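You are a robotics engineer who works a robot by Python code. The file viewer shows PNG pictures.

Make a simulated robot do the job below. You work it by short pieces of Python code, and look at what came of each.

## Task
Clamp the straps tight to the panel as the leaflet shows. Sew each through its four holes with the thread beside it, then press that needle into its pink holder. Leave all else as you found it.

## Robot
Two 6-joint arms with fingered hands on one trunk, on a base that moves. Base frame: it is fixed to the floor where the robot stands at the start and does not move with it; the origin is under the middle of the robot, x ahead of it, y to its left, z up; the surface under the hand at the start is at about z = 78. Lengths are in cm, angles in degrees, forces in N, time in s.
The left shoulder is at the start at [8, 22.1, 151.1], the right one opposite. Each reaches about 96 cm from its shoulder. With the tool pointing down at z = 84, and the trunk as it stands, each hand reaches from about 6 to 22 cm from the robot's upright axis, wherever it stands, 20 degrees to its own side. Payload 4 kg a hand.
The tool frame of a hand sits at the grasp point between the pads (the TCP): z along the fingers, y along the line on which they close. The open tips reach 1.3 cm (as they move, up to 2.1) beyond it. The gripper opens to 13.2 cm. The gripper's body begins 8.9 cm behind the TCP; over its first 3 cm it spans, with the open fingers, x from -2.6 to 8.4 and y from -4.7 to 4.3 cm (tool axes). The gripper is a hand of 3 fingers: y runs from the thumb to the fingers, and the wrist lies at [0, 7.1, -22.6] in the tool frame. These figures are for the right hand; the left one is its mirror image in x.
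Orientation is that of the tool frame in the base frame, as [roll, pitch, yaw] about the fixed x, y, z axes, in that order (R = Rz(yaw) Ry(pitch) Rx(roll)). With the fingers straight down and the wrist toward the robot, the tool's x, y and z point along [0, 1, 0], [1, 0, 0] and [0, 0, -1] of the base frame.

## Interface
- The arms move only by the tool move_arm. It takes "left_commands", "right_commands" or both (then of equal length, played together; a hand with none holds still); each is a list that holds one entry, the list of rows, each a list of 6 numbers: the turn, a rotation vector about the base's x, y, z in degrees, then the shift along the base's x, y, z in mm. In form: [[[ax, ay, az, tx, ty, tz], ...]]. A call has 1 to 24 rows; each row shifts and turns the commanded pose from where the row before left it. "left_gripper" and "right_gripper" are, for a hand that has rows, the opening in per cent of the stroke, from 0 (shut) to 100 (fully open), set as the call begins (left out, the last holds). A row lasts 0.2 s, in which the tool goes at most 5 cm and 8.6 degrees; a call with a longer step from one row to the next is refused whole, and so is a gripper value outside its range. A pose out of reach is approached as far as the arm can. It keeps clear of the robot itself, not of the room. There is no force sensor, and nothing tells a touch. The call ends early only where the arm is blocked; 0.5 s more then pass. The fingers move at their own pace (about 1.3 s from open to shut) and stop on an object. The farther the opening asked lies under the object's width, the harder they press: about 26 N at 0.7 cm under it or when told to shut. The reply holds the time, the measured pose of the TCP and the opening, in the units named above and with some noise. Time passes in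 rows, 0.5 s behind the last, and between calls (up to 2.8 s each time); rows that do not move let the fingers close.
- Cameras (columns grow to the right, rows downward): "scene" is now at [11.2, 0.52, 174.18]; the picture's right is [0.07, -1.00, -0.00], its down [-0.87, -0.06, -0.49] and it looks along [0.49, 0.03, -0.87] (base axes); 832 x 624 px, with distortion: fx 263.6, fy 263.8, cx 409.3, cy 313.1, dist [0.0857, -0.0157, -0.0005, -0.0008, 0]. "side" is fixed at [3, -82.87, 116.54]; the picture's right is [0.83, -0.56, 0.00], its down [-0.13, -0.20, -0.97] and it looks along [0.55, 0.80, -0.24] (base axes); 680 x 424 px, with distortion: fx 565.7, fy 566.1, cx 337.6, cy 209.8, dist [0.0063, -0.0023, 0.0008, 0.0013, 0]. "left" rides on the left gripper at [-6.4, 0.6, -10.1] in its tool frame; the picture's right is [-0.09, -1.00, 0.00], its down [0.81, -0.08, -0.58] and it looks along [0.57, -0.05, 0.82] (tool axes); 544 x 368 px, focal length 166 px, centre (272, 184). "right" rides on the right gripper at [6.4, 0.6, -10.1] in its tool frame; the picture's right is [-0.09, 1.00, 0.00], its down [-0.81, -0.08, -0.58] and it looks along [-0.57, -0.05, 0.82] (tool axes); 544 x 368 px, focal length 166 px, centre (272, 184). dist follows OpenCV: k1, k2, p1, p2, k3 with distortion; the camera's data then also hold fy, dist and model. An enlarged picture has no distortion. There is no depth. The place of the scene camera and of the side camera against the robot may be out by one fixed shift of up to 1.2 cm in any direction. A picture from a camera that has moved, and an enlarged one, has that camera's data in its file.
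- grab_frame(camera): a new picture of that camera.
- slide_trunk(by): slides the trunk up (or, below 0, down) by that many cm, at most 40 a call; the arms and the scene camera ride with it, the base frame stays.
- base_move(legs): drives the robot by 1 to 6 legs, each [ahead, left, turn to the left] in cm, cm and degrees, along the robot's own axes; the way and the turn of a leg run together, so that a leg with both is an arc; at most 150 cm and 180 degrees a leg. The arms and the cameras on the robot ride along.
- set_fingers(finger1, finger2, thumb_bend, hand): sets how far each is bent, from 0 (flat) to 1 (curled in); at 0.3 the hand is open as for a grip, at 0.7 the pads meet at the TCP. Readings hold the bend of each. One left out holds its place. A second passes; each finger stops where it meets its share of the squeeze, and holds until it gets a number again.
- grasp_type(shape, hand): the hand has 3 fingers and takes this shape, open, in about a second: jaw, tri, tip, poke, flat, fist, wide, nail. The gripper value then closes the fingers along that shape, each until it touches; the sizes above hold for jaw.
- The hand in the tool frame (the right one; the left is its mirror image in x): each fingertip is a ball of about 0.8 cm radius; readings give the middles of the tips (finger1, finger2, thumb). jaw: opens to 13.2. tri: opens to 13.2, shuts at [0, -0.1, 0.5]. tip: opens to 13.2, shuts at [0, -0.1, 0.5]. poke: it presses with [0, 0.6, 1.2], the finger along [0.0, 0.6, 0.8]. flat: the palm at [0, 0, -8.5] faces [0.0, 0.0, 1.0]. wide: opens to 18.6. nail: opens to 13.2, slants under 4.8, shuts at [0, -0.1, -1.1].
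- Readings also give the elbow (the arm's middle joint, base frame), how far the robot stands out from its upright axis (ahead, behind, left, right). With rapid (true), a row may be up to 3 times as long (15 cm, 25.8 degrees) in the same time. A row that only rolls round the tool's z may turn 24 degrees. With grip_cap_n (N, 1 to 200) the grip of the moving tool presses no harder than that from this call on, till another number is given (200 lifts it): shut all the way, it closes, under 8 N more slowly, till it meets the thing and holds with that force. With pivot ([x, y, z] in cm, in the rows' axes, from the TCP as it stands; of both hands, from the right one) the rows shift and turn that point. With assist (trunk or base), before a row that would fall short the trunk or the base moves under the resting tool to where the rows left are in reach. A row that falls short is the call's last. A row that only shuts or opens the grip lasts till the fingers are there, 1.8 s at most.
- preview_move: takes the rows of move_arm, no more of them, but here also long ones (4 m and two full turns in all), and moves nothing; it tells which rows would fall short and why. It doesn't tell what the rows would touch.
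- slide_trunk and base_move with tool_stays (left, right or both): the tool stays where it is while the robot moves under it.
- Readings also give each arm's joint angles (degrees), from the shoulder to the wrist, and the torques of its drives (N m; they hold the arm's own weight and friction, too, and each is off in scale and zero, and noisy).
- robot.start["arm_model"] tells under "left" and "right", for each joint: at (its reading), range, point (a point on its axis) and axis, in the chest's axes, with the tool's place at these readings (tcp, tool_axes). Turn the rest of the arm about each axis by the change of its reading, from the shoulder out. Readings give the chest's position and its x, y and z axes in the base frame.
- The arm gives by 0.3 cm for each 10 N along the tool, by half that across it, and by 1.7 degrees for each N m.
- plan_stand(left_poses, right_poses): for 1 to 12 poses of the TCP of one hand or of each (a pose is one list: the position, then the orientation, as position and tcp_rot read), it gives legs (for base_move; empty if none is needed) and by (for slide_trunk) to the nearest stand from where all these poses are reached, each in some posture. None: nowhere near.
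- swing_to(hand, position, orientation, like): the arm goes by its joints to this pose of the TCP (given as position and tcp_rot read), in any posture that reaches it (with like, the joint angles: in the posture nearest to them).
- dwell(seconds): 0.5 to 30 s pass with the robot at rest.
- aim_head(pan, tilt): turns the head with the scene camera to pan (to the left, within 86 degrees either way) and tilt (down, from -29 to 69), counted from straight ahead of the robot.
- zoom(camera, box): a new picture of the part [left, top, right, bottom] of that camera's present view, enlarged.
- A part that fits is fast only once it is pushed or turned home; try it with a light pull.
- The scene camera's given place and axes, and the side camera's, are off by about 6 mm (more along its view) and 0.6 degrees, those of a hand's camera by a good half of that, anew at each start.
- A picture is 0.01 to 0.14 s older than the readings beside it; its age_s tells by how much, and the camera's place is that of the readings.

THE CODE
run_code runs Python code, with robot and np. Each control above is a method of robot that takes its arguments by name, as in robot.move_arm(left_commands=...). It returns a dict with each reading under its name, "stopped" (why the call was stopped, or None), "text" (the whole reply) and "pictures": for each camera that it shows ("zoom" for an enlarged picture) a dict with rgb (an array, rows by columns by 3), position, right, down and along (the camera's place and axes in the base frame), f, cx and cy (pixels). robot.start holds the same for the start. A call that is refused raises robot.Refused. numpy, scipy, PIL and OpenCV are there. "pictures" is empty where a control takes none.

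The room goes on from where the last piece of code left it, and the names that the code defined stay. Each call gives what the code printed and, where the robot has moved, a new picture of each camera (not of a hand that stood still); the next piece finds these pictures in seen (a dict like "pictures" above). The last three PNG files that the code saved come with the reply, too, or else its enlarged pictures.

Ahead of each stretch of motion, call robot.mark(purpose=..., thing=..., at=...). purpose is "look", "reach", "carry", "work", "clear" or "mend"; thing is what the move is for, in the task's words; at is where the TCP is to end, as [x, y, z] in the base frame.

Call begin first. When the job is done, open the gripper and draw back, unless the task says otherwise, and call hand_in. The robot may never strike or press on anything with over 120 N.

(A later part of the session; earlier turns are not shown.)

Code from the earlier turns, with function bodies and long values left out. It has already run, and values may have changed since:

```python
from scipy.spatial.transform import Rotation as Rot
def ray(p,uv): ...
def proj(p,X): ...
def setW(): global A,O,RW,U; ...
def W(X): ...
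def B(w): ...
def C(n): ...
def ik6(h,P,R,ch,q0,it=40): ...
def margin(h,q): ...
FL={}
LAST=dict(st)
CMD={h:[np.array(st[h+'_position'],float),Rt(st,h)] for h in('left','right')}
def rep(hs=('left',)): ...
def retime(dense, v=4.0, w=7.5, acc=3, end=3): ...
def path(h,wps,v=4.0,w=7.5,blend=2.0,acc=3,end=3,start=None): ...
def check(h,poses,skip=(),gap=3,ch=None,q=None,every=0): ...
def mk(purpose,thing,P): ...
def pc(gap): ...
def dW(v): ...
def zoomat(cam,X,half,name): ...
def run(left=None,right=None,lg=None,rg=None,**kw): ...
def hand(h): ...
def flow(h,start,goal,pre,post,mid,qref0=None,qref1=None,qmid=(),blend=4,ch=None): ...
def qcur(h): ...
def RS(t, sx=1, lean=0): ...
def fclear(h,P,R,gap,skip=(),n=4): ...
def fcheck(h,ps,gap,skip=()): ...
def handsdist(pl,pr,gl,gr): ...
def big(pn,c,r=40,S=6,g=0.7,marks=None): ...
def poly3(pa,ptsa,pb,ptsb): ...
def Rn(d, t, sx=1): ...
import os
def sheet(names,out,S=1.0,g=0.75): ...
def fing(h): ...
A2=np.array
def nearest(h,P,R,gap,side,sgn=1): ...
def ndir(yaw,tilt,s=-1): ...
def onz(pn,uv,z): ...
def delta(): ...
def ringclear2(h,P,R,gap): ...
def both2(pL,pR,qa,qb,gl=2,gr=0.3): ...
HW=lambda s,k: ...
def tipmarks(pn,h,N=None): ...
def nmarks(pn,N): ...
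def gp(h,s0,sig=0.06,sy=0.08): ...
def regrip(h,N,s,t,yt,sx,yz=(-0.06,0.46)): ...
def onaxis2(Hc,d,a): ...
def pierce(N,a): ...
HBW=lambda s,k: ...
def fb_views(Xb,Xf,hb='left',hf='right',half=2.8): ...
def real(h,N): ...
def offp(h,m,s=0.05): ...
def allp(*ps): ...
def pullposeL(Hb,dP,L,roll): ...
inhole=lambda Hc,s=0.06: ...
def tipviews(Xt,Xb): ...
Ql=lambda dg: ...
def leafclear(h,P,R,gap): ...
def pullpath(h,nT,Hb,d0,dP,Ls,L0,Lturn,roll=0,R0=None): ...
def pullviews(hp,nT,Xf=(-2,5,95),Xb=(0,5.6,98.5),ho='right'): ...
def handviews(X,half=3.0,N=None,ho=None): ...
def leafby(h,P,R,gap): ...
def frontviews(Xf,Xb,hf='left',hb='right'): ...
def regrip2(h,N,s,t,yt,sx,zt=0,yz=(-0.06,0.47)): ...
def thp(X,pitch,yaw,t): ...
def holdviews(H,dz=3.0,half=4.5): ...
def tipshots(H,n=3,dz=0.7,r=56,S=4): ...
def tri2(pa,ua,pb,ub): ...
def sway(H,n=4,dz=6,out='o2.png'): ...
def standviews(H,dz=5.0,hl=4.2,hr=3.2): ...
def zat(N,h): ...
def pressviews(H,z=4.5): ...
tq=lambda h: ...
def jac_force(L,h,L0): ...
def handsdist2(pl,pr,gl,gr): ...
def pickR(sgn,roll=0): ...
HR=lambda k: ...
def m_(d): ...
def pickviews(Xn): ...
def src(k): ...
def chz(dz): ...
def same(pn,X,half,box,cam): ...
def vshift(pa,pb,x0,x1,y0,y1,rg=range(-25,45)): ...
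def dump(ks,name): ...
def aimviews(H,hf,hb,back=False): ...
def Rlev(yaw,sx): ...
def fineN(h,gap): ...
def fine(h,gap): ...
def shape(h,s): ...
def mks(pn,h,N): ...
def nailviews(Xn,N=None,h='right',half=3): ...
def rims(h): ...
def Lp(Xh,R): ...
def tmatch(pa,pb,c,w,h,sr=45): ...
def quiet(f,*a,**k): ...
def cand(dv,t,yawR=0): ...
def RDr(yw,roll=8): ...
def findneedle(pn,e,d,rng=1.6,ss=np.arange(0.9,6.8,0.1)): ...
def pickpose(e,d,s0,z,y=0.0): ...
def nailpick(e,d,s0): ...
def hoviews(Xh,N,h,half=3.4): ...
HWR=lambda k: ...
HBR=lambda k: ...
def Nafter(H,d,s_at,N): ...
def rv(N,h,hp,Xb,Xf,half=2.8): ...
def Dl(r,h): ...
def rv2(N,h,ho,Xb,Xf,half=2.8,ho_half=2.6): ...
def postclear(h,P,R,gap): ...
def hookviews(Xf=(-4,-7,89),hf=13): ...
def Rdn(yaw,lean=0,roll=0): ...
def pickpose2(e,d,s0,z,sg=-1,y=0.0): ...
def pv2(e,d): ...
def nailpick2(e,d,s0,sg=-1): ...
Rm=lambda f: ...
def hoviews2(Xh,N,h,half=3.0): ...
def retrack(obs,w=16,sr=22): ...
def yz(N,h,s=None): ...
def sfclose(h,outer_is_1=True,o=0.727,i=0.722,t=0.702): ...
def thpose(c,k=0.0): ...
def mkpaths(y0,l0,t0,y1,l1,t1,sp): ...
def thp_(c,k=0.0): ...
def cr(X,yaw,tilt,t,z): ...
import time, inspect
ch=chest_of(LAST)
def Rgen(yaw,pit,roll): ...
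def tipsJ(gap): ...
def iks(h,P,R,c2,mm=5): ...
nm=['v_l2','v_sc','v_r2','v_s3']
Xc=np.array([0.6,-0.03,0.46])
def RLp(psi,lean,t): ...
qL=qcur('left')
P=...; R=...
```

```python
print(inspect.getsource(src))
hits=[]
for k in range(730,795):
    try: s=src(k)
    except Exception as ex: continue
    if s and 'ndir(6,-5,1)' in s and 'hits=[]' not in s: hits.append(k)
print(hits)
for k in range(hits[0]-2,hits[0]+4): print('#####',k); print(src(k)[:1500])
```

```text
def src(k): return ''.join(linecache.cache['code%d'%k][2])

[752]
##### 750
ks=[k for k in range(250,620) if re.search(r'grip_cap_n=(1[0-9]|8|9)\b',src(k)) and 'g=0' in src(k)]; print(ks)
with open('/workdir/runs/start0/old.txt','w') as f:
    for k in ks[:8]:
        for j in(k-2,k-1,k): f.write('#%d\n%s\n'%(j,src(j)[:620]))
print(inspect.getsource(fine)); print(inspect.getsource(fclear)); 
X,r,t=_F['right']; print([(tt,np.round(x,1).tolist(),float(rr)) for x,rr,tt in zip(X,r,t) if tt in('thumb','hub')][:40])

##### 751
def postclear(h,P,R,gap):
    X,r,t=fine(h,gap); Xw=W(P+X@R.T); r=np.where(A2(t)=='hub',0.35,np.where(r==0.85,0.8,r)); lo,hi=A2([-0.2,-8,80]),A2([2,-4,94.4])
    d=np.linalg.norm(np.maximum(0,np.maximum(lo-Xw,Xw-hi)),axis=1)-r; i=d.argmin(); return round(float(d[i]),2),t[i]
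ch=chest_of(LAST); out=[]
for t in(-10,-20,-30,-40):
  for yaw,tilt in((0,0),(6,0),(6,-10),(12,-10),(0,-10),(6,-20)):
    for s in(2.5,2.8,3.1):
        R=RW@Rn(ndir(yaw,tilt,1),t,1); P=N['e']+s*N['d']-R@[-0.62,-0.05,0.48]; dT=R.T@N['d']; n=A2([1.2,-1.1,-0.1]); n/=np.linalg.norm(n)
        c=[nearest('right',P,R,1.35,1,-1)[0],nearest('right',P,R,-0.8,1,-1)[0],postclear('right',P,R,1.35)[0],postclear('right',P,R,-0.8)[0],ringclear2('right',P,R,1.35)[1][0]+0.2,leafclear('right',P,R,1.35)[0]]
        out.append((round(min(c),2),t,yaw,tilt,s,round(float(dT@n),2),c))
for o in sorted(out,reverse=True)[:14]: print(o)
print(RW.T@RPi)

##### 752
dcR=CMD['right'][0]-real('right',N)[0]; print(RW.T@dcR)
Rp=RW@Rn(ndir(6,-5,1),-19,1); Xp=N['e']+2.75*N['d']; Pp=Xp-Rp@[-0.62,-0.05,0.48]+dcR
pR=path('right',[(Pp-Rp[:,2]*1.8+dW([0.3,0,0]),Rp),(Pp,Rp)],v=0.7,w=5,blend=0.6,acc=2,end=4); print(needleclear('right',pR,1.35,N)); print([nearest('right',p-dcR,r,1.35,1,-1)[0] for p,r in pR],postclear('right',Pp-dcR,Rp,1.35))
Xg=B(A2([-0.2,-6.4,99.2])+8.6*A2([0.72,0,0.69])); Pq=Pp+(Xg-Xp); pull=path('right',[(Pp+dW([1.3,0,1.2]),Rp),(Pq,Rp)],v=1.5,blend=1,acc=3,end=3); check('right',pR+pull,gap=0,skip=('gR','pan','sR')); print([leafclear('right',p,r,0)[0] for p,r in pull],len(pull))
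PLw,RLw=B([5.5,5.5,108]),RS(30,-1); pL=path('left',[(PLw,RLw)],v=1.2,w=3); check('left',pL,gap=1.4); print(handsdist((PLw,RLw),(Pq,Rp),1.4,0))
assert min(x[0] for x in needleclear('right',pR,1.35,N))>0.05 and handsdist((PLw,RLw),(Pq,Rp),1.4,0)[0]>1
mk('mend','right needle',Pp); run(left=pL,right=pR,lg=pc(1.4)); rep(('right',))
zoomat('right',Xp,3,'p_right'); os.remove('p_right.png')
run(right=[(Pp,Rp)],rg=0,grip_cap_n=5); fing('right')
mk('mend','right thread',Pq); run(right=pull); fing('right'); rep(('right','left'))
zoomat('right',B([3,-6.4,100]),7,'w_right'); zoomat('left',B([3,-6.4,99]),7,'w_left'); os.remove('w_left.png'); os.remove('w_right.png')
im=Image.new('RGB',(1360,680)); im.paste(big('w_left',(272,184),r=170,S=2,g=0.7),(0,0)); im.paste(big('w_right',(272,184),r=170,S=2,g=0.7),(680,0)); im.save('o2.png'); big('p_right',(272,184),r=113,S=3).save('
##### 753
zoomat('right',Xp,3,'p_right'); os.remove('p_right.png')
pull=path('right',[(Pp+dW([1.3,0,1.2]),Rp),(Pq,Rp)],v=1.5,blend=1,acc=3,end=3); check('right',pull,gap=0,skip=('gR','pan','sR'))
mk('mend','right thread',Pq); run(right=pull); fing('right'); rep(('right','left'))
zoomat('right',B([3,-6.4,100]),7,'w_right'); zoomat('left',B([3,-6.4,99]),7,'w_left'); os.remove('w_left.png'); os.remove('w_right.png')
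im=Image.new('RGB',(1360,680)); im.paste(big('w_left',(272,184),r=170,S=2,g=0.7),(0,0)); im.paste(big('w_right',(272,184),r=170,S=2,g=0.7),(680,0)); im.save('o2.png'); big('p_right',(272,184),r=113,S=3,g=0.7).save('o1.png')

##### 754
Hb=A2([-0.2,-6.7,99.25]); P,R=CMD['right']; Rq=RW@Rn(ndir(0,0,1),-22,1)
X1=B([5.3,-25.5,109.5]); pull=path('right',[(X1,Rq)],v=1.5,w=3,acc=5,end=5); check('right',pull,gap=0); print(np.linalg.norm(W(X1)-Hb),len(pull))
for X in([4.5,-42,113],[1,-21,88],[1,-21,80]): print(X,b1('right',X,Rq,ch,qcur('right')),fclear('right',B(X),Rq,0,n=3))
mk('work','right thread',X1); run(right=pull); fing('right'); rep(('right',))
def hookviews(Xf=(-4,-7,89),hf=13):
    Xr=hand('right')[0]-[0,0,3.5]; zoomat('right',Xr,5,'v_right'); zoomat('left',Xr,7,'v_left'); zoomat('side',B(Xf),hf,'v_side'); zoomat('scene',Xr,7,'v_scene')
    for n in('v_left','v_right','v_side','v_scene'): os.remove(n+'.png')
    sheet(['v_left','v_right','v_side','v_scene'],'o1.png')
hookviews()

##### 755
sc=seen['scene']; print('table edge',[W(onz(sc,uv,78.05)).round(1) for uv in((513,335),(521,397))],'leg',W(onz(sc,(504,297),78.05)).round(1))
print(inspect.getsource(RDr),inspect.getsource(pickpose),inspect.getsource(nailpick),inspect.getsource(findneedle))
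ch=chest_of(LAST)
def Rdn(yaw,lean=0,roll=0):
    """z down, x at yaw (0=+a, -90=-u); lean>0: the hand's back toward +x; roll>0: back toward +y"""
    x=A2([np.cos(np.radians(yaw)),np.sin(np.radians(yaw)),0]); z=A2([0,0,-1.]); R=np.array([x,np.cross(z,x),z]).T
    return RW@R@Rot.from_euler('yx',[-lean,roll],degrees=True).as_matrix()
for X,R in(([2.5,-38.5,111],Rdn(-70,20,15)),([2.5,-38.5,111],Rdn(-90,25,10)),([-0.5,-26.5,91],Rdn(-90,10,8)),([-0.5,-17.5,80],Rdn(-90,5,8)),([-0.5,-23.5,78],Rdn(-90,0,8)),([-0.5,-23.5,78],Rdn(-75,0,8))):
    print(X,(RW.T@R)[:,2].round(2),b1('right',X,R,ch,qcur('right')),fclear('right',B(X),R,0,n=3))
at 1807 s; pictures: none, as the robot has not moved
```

```python
Rh=RW@Rn(ndir(7,-6,1),-22,1); gapH=2.0; Fi=A2([-1.2,gapH/2+0.8,0.5])
for Fw in [(0.75,-10,96.2),(0.42,-9.2,95.4),(0.62,-8.3,95.45),(0.66,-6.3,95.7)]:
    P=B(Fw)-Rh@Fi; print(Fw,W(P).round(2),nearest('right',P,Rh,gapH,1,-1),postclear('right',P,Rh,gapH),ringclear2('right',P,Rh,gapH),leafclear('right',P,Rh,gapH),[q.round() for q in iks('right',P,Rh,ch)])
Ph0=B((0.85,-10,96.3))-Rh@Fi
q1=iks('right',Ph0,Rh,ch)[0]
for mid in ([B([-8,-21,108]),B([1,-22,106])],[B([-9,-23,109]),B([0,-24,107])]):
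    dR=flow('right',tuple(CMD['right']),(Ph0,Rh),dW([-1,-3,1.5]),dW([0.4,-3,2.5]),mid,qref0=qcur('right'),qref1=q1)
    pR=retime(dR,v=3.5,w=8,acc=3,end=4); check('right',pR,gap=2,skip=()); fcheck('right',pR,2)
PLw,RLw=B([3.2,4.5,103]),RS(25,-1); pL=path('left',[(CMD['left'][0]+dW([0.6,1.5,1.5]),CMD['left'][1]),(PLw,RLw)],v=1.5,w=3); check('left',pL,gap=1.0); fcheck('left',pL,0)
print(handsdist((PLw,RLw),(Ph0+dW([0,4,0]),Rh),0,2),handsdist((PLw,RLw),(Ph0+dW([0,4,15]),Rh),0,2))
```

```text
(0.75, -10, 96.2) [ 1.87 -8.37 97.21] (0.4, 'fing') (1.72, 'fing') [(8.47, 'thumb'), (1.69, 'thumb')] (2.8, 'cam') [array([   1.,   35.,   58.,   62., -102.,   94.]), array([   1.,   35.,   58., -118.,  102.,  -86.])]
(0.42, -9.2, 95.4) [ 1.54 -7.57 96.41] (0.07, 'fing') (0.62, 'fing') [(7.6, 'thumb'), (1.36, 'thumb')] (2.7, 'cam') [array([   0.,   34.,   58.,   62., -100.,   94.]), array([   0.,   34.,   58., -118.,  101.,  -86.])]
(0.62, -8.3, 95.45) [ 1.74 -6.67 96.46] (0.23, 'hub') (0.08, 'fing') [(6.82, 'thumb'), (1.56, 'thumb')] (2.6, 'cam') [array([  -0.,   35.,   57.,   62., -100.,   94.]), array([  -0.,   35.,   57., -118.,  100.,  -86.])]
(0.66, -6.3, 95.7) [ 1.78 -4.67 96.71] (0.02, 'hub') (0.33, 'fing') [(5.0, 'thumb'), (1.07, 'box')] (2.7, 'cam') [array([ -2.,  35.,  57.,  62., -98.,  95.]), array([  -2.,   35.,   57., -118.,   98.,  -85.])]
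right 30 rows; ikerr 0.0 joint margin (np.float64(-12.1), 14, array([  10.,   15.,  110.,   25., -127.,    6.])) max step 9 end q [   1.   35.   58.   62. -102.   94.] 
   clear [(0.4, 'pan', 'tip', 29), (1.1, 'gR', 'tip', 29), (1.4, 'sR', 'finger', 24), (8.0, 'leaflet', 'tip', 19)]
  fine right [(0.4, 'pan', 'fing', 29), (1.1, 'gR', 'thumb', 29), (1.3, 'sR', 'thumb', 25), (1.8, 'postR', 'fing', 29), (2.3, 'redR', 'fing', 29)]
right 30 rows; ikerr 0.0 joint margin (np.float64(-14.6), 13, array([  13.,   13.,  115.,   22., -130.,   -5.])) max step 9 end q [   1.   35.   58.   62. -102.   94.] 
   clear [(0.4, 'pan', 'tip', 29), (1.1, 'gR', 'tip', 29), (1.4, 'sR', 'finger', 25), (8.8, 'leaflet', 'tip', 19)]
  fine right [(0.4, 'pan', 'fing', 29), (1.1, 'gR', 'thumb', 29), (1.4, 'sR', 'thumb', 25), (1.8, 'postR', 'fing', 29), (2.3, 'redR', 'fing', 29)]
left 10 rows; ikerr 0.0 joint margin (np.float64(20.8), 9, array([ -2.,  31.,  74.,  65., -94., 104.])) max step 2 end q [ -2.  31.  74.  65. -94. 104.] 
   clear [(0.1, 'pan', 'finger', 0), (0.3, 'sR', 'palm', 0), (0.4, 'gR', 'tip', 0), (0.8, 'sL', 'finger', 3)]
  fine left [(0.0, 'pan', 'hub', 0), (0.2, 'gR', 'fing', 0), (0.2, 'sR', 'palm', 0), (0.7, 'sL', 'fing', 3), (0.9, 'gL', 'hub', 5)]
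(np.float64(2.8), 'thumb', 'thumb') (np.float64(4.5), 'thumb', 'thumb')
at 1807 s; pictures: none, as the robot has not moved
```

```python
for qm,mid in (([8,15,100,20,-85,0],[B([-7,-20,106]),B([2,-21,105])]),([6,20,88,20,-88,0],[B([-7,-19,104]),B([2,-20,103])])):
    dR=flow('right',tuple(CMD['right']),(Ph0,Rh),dW([-0.6,-1.5,0.3]),dW([0.4,-3,2.0]),mid,qref0=qcur('right'),qref1=q1,qmid=[A2(qm)])
    pR=retime(dR,v=3.5,w=8,acc=3,end=4); check('right',pR,gap=2,skip=(),every=4); fcheck('right',pR,2)
both2(pL,pR,qcur('left'),qcur('right'),0,2)
```

```text
0 [ -7.9  -8.5 102.7] [ -18.    8.  115.  -26. -110.  -81.] [(4.9, 'sR', 'tip'), (5.6, 'pan', 'tip')]
   4 [ -8.  -12.6 103.8] [  -8.   -2.  125.  -13. -101.  -60.] [(5.7, 'sR', 'tip'), (6.4, 'pan', 'tip')]
   8 [ -7.5 -16.3 104.9] [  0. -10. 128.   1. -90. -37.] [(8.1, 'sR', 'tip'), (8.4, 'pan', 'tip')]
   12 [ -5.6 -19.5 105.7] [  6. -11. 126.  13. -84. -13.] [(10.1, 'pan', 'tip'), (10.3, 'sR', 'tip')]
   16 [ -1.8 -20.6 105.4] [  6.  -5. 120.  24. -85.  15.] [(8.7, 'pan', 'tip'), (10.5, 'sR', 'tip')]
   20 [  1.6 -19.4 104.2] [  6.   6. 111.  36. -92.  45.] [(5.8, 'pan', 'finger'), (6.7, 'sR', 'finger')]
   24 [  2.3 -16.1 102.1] [  5.  16.  98.  49. -99.  71.] [(2.9, 'pan', 'tip'), (2.9, 'sR', 'finger')]
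   28 [  2.4 -12.6 100.1] [   5.   30.   73.   60. -104.   91.] [(1.4, 'sR', 'finger'), (1.5, 'pan', 'tip')]
   32 [ 2.  -8.4 97.3] [   1.   35.   58.   62. -102.   94.] [(0.4, 'pan', 'tip'), (1.1, 'gR', 'tip')]
right 33 rows; ikerr 0.0 joint margin (np.float64(5.2), 0, array([ -18.,    8.,  115.,  -26., -110.,  -81.])) max step 9 end q [   1.   35.   58.   62. -102.   94.] 
   clear [(0.4, 'pan', 'tip', 32), (1.1, 'gR', 'tip', 32), (1.3, 'sR', 'finger', 27)]
  fine right [(0.4, 'pan', 'fing', 32), (1.1, 'gR', 'thumb', 32), (1.4, 'sR', 'thumb', 27), (1.8, 'postR', 'fing', 32), (2.3, 'redR', 'fing', 32)]
   0 [ -7.9  -8.5 102.7] [ -18.    8.  115.  -26. -110.  -81.] [(4.9, 'sR', 'tip'), (5.6, 'pan', 'tip')]
   4 [ -8.  -12.6 103.3] [  -8.   -0.  123.  -12. -104.  -61.] [(5.6, 'sR', 'tip'), (5.9, 'pan', 'tip')]
   8 [ -7.3 -16.2 103.7] [  1.  -6. 125.   2. -98. -37.] [(7.5, 'pan', 'tip'), (7.8, 'sR', 'tip')]
   12 [ -5.1 -18.9 103.7] [  5.  -6. 122.  15. -95. -11.] [(8.5, 'pan', 'tip'), (9.4, 'sR', 'tip')]
   16 [ -1.6 -19.6 103.4] [  6.   0. 116.  26. -97.  19.] [(7.7, 'pan', 'tip'), (9.6, 'sR', 'tip')]
   20 [  1.6 -18.5 102.5] [   6.   11.  105.   39. -100.   48.] [(4.7, 'pan', 'finger'), (6.1, 'sR', 'finger')]
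   24 [  2.4 -15.2 101.1] [   5.   21.   91.   51. -104.   76.] [(2.0, 'pan', 'tip'), (2.2, 'sR', 'finger')]
   28 [  2.4 -11.8  99.5] [   4.   34.   64.   62. -105.   94.] [(1.6, 'pan', 'tip'), (1.8, 'sR', 'finger')]
right 32 rows; ikerr 0.0 joint margin (np.float64(5.2), 0, array([ -18.,    8.,  115.,  -26., -110.,  -81.])) max step 8 end q [   1.   35.   58.   62. -102.   94.] 
   clear [(0.4, 'pan', 'tip', 31), (1.1, 'gR', 'tip', 31), (1.3, 'sR', 'finger', 26)]
  fine right [(0.4, 'pan', 'fing', 31), (1.1, 'gR', 'thumb', 31), (1.3, 'sR', 'thumb', 26), (1.8, 'postR', 'fing', 31), (2.3, 'redR', 'fing', 31)]
arms (np.float64(5.0), 'box', 'finger') [5.0, 6.6, 7.2, 8.4, 10.0, 11.9, 14.1, 15.9, 17.4, 18.4, 18.8, 19.2, 19.5, 19.7, 19.9, 19.0, 18.2, 17.5, 17.0, 16.6, 16.3, 15.3, 14.2, 13.2, 12.2, 11.3, 10.5, 9.8, 9.1, 8.1, 6.9, 6.3] 
 hands [4.1, 5.7, 7.2, 8.2, 9.8, 11.8, 13.9, 15.6, 17.0, 18.0, 18.5, 19.0, 19.5, 19.7, 19.9, 20.1, 19.7, 19.1, 18.5, 17.7, 16.5, 15.3, 14.2, 13.1, 12.2, 11.3, 10.5, 9.8, 9.2, 8.3, 7.2, 6.7]
at 1807 s; pictures: none, as the robot has not moved
```

```python
mk('mend','right thread',Ph0); run(left=pL,right=pR,rg=pc(gapH),grip_cap_n=5); rep(('right','left')); fing('right')
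Xt=B([0.8,-7.7,96.3])
zoomat('right',Xt,3.6,'h_right'); zoomat('left',Xt,4.2,'h_left'); zoomat('side',B([6,-10,81]),6,'h_side')
for n in('h_right','h_left','h_side'): os.remove(n+'.png')
sheet(['h_right','h_left','h_side'],'o1.png',g=0.6)
for n in('h_right','h_left'):
    print(n,[(k,proj(C(n),B(v)).round().tolist()) for k,v in dict(uo=(-0.2,-6.71,99.28),lo=(-0.2,-6.75,97.48),li=(-0.2,-4.95,97.44),cr=(2,-8,94.4),cf=(-0.2,-8,94.4)).items()])
P,R=hand('right'); print('inner finger',W(P+R@A2(LAST['right_fingertips'][1])),W(P+R@A2(LAST['right_fingertips'][0])))
```

```text
right t 1815.0 W [ 2.02 -8.16 97.2 ] meas-cmd [ 0.05  0.21 -0.11] [-0.1  0.5  0.4] gap 2.11 q [   1.   35.   59.   62. -102.   95.]
left t 1815.0 W [  3.29   4.32 103.06] meas-cmd [ 0.09 -0.18  0.06] [-0.2  0.  -0.1] gap 0.0 q [ -2.  30.  75.  65. -94. 105.]
right t 1815.0 [[1.22, 1.78, 0.51], [-1.16, 1.77, 0.5], [-0.02, -1.93, 0.39]] D 3.71
h_right [('uo', [164.0, 313.0]), ('lo', [208.0, 247.0]), ('li', [130.0, 224.0]), ('cr', [319.0, 85.0]), ('cf', [316.0, 168.0])]
h_left [('uo', [317.0, 291.0]), ('lo', [262.0, 251.0]), ('li', [197.0, 261.0]), ('cr', [243.0, 103.0]), ('cf', [219.0, 188.0])]
inner finger [ 0.94 -9.88 96.16] [ 3.29 -9.58 95.88]
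at 1816 s; pictures: scene, right, left, side, o1.png
```

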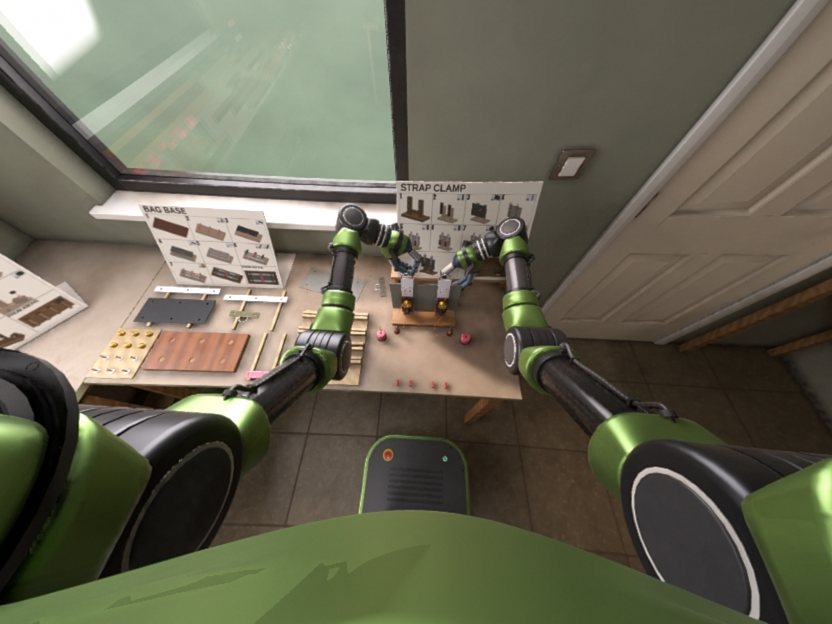

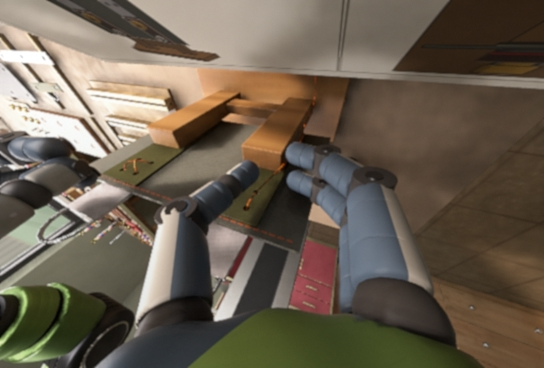

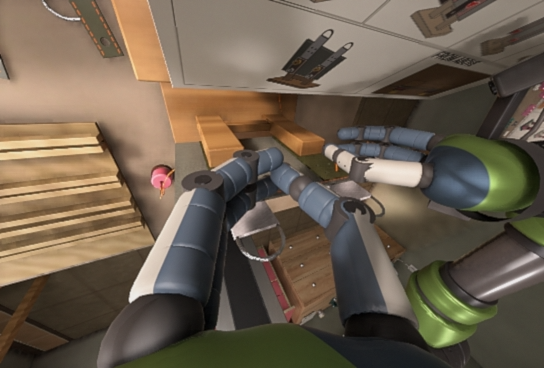

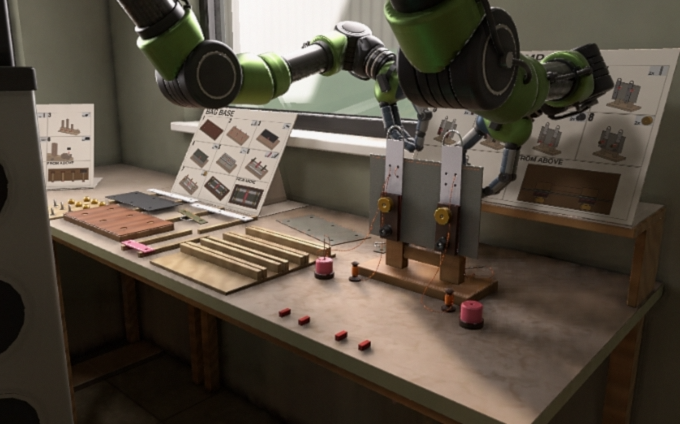

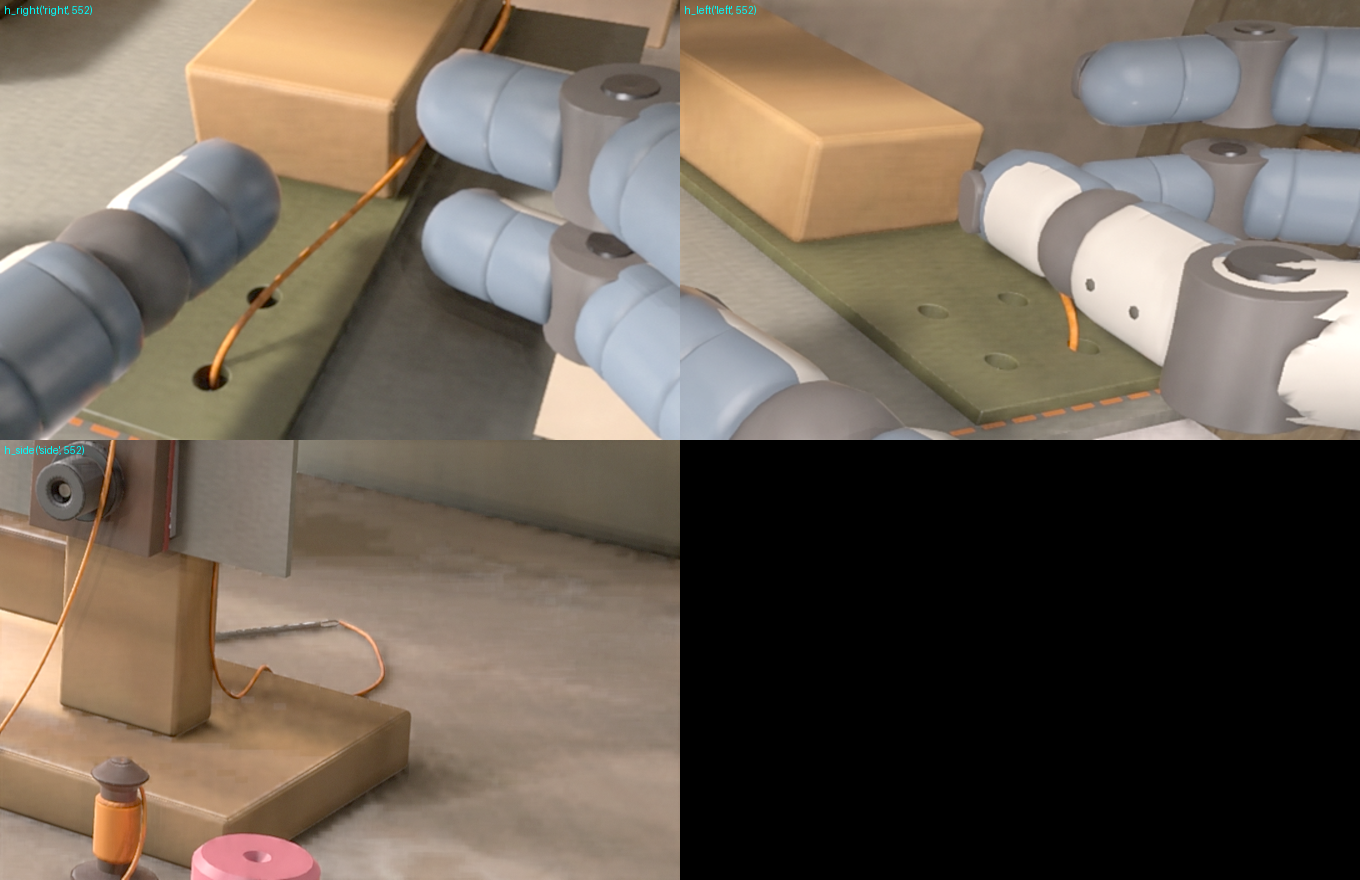

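```python
sx_,sy_=544/680,368/440
S2=lambda pts,ox=0,oy=0:[((x-ox)*sx_,(y-oy)*sy_) for x,y in pts]
tr=S2([(214,385),(217,360),(232,330),(262,298),(300,258),(345,213),(390,172),(420,140),(455,95),(490,45),(507,5)])
print('obs R holes',S2([(211,377),(265,297),(393,103),(392,197)]))
print('obs L holes',S2([(1083,347),(1012,299),(932,311),(981,127),(817,141),(800,241)],680)); print([proj(C('h_left'),B(v)).round() for v in[(2,-4,94.4),(-0.2,-4,94.4)]])
poly3('h_left',S2([(1074,345),(1072,320),(1065,296)],680),'h_right',tr)
poly3('v_l2',S2([(345,145),(305,57),(288,38)]),'h_right',tr)
print('fingers in R',[proj(C('h_right'),P+R@A2(f)).round() for f in LAST['right_fingertips']])
big('h_right',(290,190),r=113,S=4,g=0.7).save('o1.png')
```

```text
obs R holes [(168.8, 315.3090909090909), (212.0, 248.39999999999998), (314.40000000000003, 86.14545454545454), (313.6, 164.76363636363635)]
obs L holes [(322.40000000000003, 290.2181818181818), (265.6, 250.07272727272726), (201.60000000000002, 260.10909090909087), (240.8, 106.2181818181818), (109.60000000000001, 117.92727272727272), (96.0, 201.56363636363636)]
[array([105., 115.]), array([ 86., 205.])]
(315.20000000000005, 288.5454545454545) [-0.24 -6.81 99.14] 0.0
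(313.6, 267.6363636363636) [ 0.12 -6.87 98.87] 0.0
(308.0, 247.56363636363633) [ 0.36 -7.   98.44] 0.0
(276.0, 121.27272727272727) [ 0.77 -8.07 94.4 ] 0.0
(244.0, 47.67272727272727) [ 1.26 -8.64 89.94] 0.01
(230.4, 31.78181818181818) [ 1.45 -8.51 88.84] 0.23
fingers in R [array([382.,  85.]), array([381., 201.]), array([178., 167.])]
at 1816 s; pictures: o1.png
```

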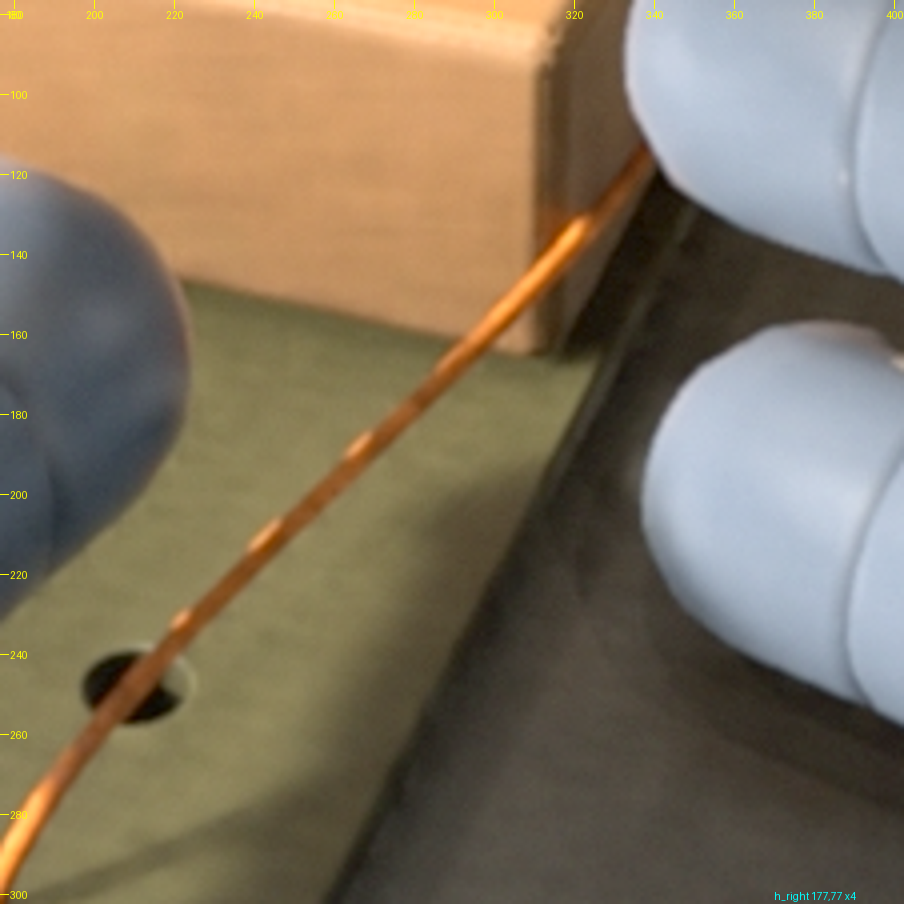

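```python
dc=CMD['right'][0]-hand('right')[0]; print(RW.T@dc)
Rh2=RW@Rn(ndir(12,-7,1),-22,1); g2=1.4; Fi2=A2([-1.18,g2/2+0.76,0.5])
FW=[(0.44,-9.3,95.4),(0.44,-8.7,95.35),(0.68,-7.9,95.55),(0.74,-6.8,95.65)]
wps=[(B(f)-Rh2@Fi2+dc*0.7,Rh2) for f in FW]
for (P,R),f in zip(wps,FW): P=P-dc*0.7; print(f,nearest('right',P,R,g2,1,-1),postclear('right',P,R,g2),ringclear2('right',P,R,g2)[1],leafclear('right',P,R,g2),W(P+R@[0,-g2/2-0.9,0.4]).round(2))
pR=path('right',wps,v=0.28,w=1.5,blend=0.25,acc=2,end=2); print(len(pR)); check('right',pR,gap=g2,skip=('pan','gR','sR','postR'))
mk('mend','right thread',wps[-1][0]); run(right=pR,rg=pc(g2)); rep(('right',)); fing('right')
def tv(Xt,h1=3.6,h2=4.2,Xs=(3,-10,85),hs=9):
    zoomat('right',Xt,h1,'h_right'); zoomat('left',Xt,h2,'h_left'); zoomat('side',B(Xs),hs,'h_side'); zoomat('scene',Xt,6,'h_scene')
    nm=('h_right','h_left','h_side','h_scene'); [os.remove(n+'.png') for n in nm]; sheet(nm,'o1.png',g=0.6)
tv(B([1,-6.8,96.3]))
P,R=hand('right'); print('tips',[W(P+R@A2(f)).round(2) for f in LAST['right_fingertips']])
```

```text
[-0.05 -0.09  0.15]
(0.44, -9.3, 95.4) (0.08, 'fing') (0.53, 'fing') (1.13, 'thumb') (2.2, 'cam') [ 1.15 -6.29 96.49]
(0.44, -8.7, 95.35) (0.08, 'fing') (0.17, 'fing') (1.12, 'thumb') (2.2, 'cam') [ 1.15 -5.69 96.44]
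(0.68, -7.9, 95.55) (0.07, 'fing') (0.17, 'fing') (1.4, 'thumb') (2.1, 'cam') [ 1.39 -4.89 96.64]
(0.74, -6.8, 95.65) (0.13, 'fing') (0.27, 'fing') (1.61, 'palm') (2.1, 'cam') [ 1.45 -3.79 96.74]
15
right 15 rows; ikerr 0.0 joint margin (np.float64(11.1), 4, array([   0.,   37.,   52.,   61., -104.,   90.])) max step 1 end q [  -2.   38.   51.   61. -102.   91.] 
   clear [(1.0, 'redR', 'tip', 6), (1.3, 'leaflet', 'cam', 8), (2.5, 'nutR', 'tip', 12)]
right t 1819.7 W [ 1.65 -6.16 96.5 ] meas-cmd [-0.08 -0.7  -0.12] [-0.8  0.9 -0.1] gap 1.52 q [  -2.   38.   52.   61. -103.   92.]
right t 1819.7 [[1.22, 1.46, 0.45], [-1.19, 2.39, 0.71], [-0.03, -1.58, 0.4]] D 3.50
tips [array([ 3.02, -7.2 , 95.43]), array([ 0.76, -8.46, 95.19]), array([ 1.39, -4.67, 96.74])]
at 1821 s; pictures: scene, right, left, side, o1.png
```

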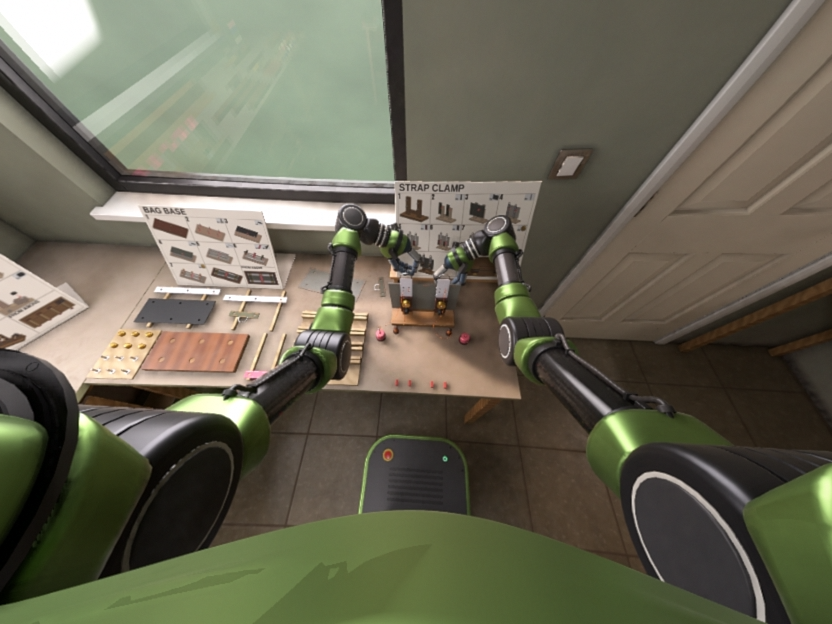

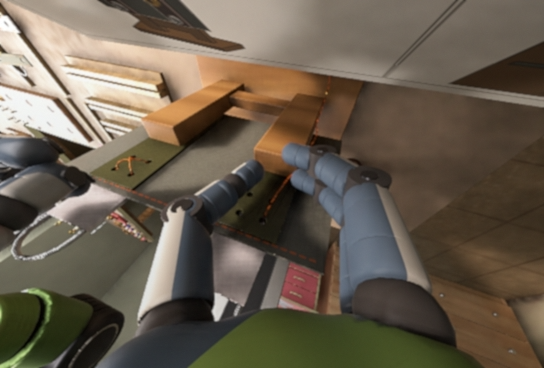

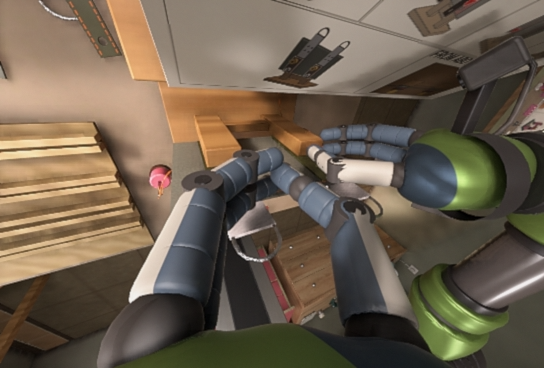

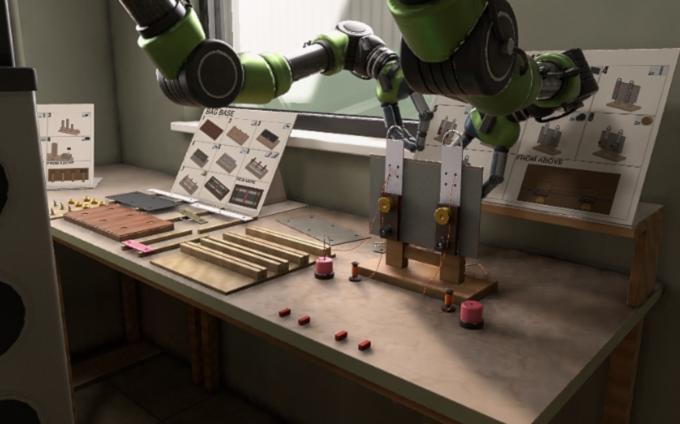

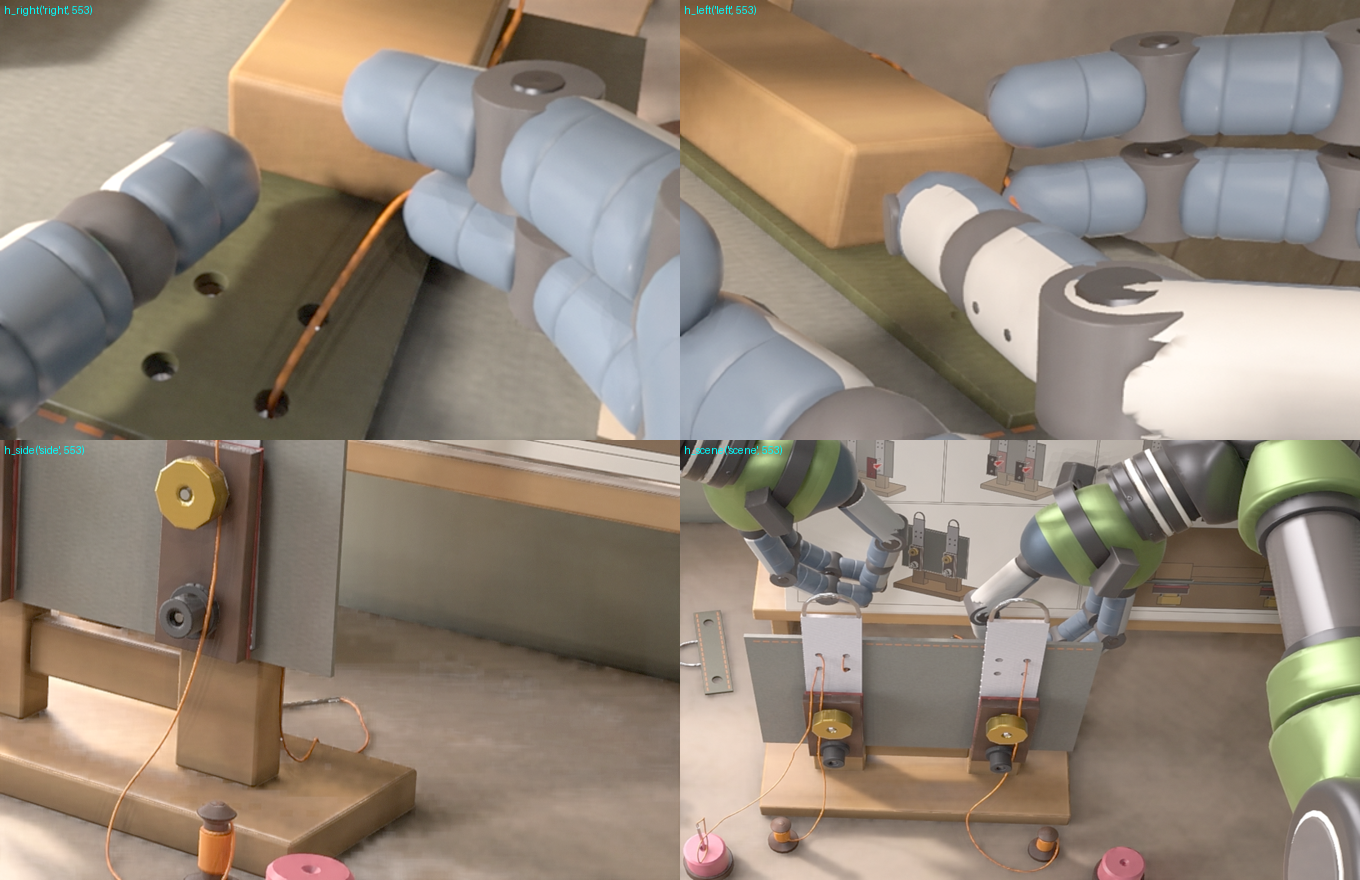

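```python
FW=[(0.72,-8.5,95.6),(0.66,-8.55,96.0),(0.68,-7.9,96.1),(0.72,-6.7,96.1)]
wps=[(B(f)-Rh2@Fi2+dc*0.7,Rh2) for f in FW]
pR=path('right',wps[:1],v=0.6,acc=2,end=2); pR+=path('right',wps[1:],v=0.3,w=1.5,blend=0.25,acc=1,end=2,start=wps[0]); print(len(pR))
mk('mend','right thread',wps[-1][0]); run(right=pR); rep(('right',)); fing('right')
tv(B([1,-6.8,96.6]))
P,R=hand('right'); print('tips',[W(P+R@A2(f)).round(2) for f in LAST['right_fingertips']])
```

```text
12
right t 1824.2 W [ 1.94 -5.21 96.82] meas-cmd [ 0.24  0.15 -0.25] [0.1 0.2 0.2] gap 1.46 q [  -2.   38.   53.   62. -102.   92.]
right t 1824.2 [[1.22, 1.46, 0.45], [-1.22, 1.33, 0.48], [-0.03, -1.58, 0.4]] D 2.98
tips [array([ 3.22, -6.21, 95.71]), array([ 0.83, -6.59, 96.04]), array([ 1.57, -3.71, 97.04])]
at 1826 s; pictures: scene, right, left, side, o1.png
```

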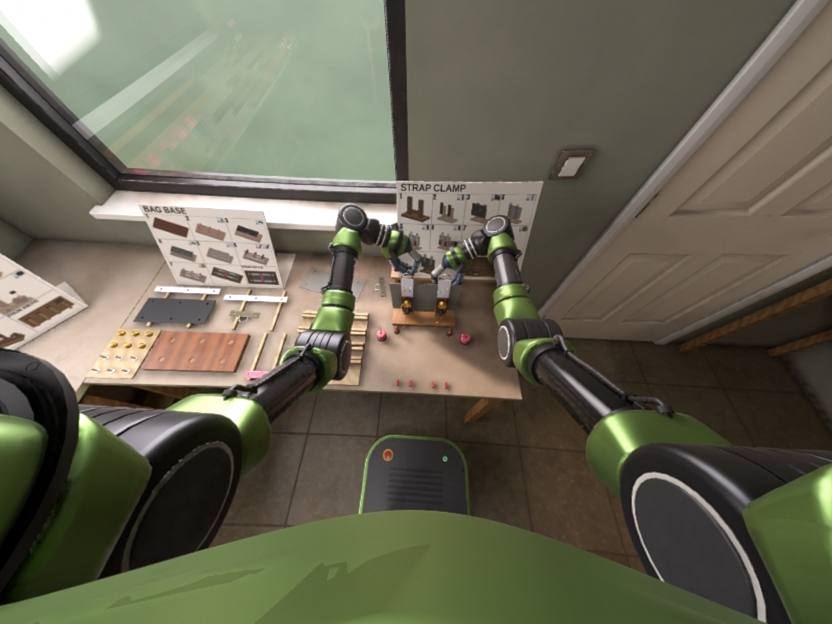

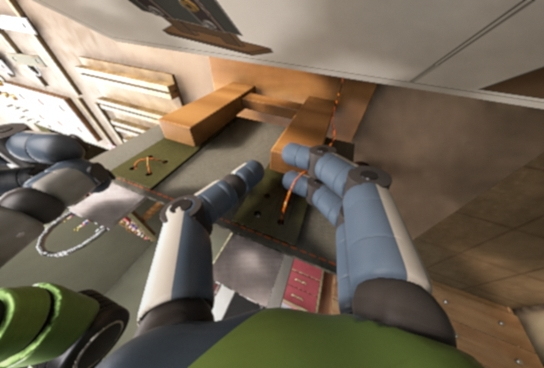

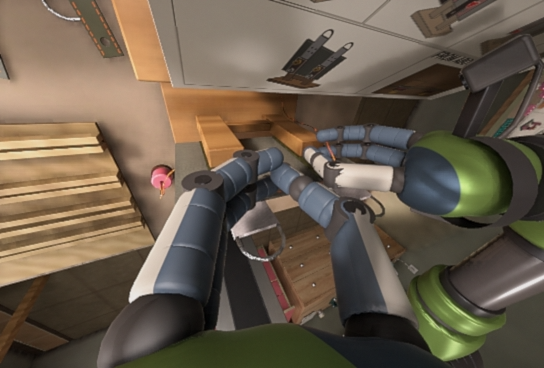

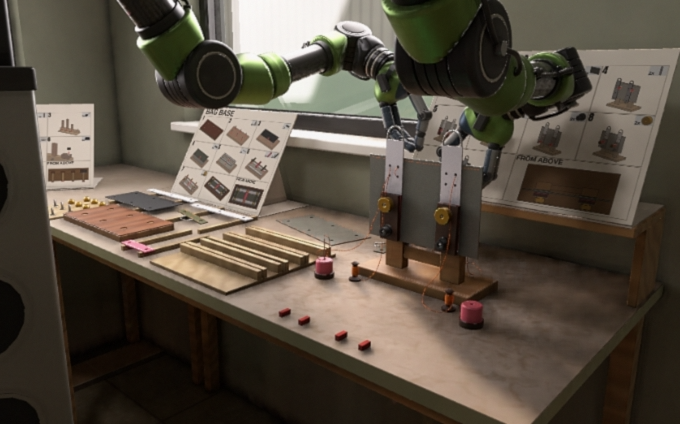

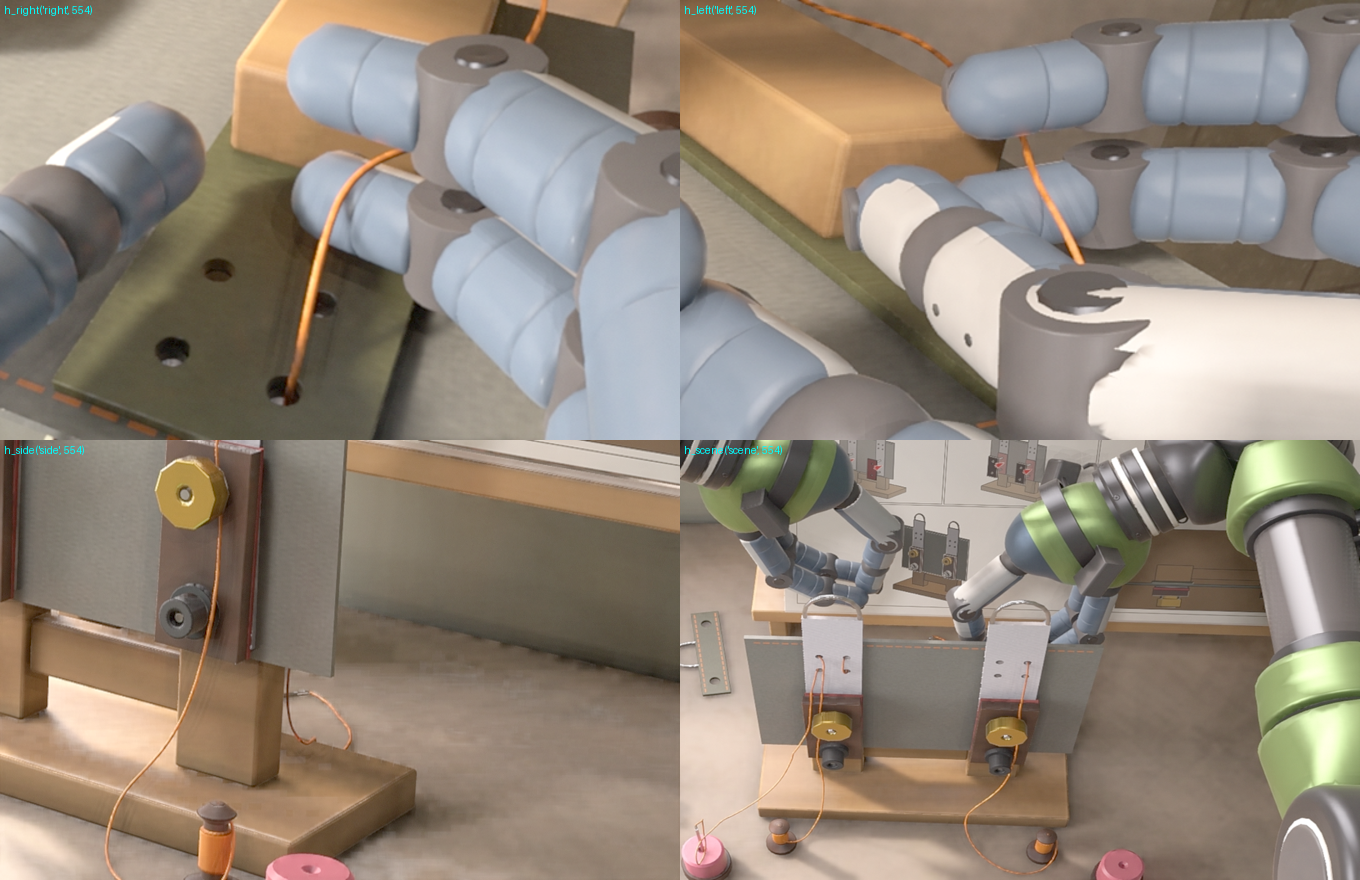

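```python
P,R=CMD['right']; Rq=RW@Rn(ndir(4,-4,1),-36,1); X1=B([3.2,-9.5,109.5])
wps=[(P+dW([0.35,0.6,0.1]),R),(P+dW([0.9,0.2,2.5]),RW@Rn(ndir(10,-6,1),-27,1)),(X1,Rq)]
pR=[(P+dW([0.1,0.3,0]),R),(P+dW([0.25,0.55,0.05]),R),(P+dW([0.3,0.6,0.05]),R)]; pR+=path('right',wps[1:],v=1.2,w=2.5,blend=1,acc=4,end=4,start=pR[-1]); check('right',pR,gap=0,skip=('pan','gR','postR')); print([nearest('right',p,r,0,1,-1)[0] for p,r in pR[:9]],[ringclear2('right',p,r,0)[1][0] for p,r in pR])
mk('mend','right thread',X1); run(right=pR,rg=0,grip_cap_n=4); rep(('right',)); fing('right')
zoomat('right',hand('right')[0],4,'h_right'); zoomat('left',B([4,-9,92]),13,'h_left'); zoomat('side',B([1,-10,88]),12,'h_side'); zoomat('side',hand('right')[0]-[0,0,3],6,'h_scene')
nm=('h_right','h_left','h_side','h_scene'); [os.remove(n+'.png') for n in nm]; sheet(nm,'o1.png',g=0.6)
```

```text
right 18 rows; ikerr 0.0 joint margin (np.float64(10.5), 14, array([   5.,   36.,   68.,   77., -104.,  105.])) max step 2 end q [   6.   36.   70.   79. -104.  107.] 
   clear [(0.4, 'sR', 'tip', 0), (1.3, 'leaflet', 'cam', 2), (1.8, 'redR', 'tip', 0), (10.0, 'sL', 'tip', 12)]
[0.06, 0.21, 0.26, 0.32, 0.44, 0.62, 0.81, 0.89, 1.16] [1.75, 1.7, 1.66, 1.89, 2.2, 2.28, 1.89, 1.57, 1.5, 1.54, 1.59, 1.64, 1.81, 2.1, 2.55, 2.99, 3.32, 3.51]
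right t 1829.8 W [  3.5   -9.3  109.12] meas-cmd [ 0.3   0.2  -0.38] [-0.1  0.6  0.5] gap 0.01 q [   6.   36.   70.   79. -105.  107.]
right t 1829.8 [[1.25, 0.23, 0.56], [-1.2, 0.29, 0.55], [0.07, -0.51, 0.41]] D 0.77
at 1831 s; pictures: scene, right, side, o1.png
```

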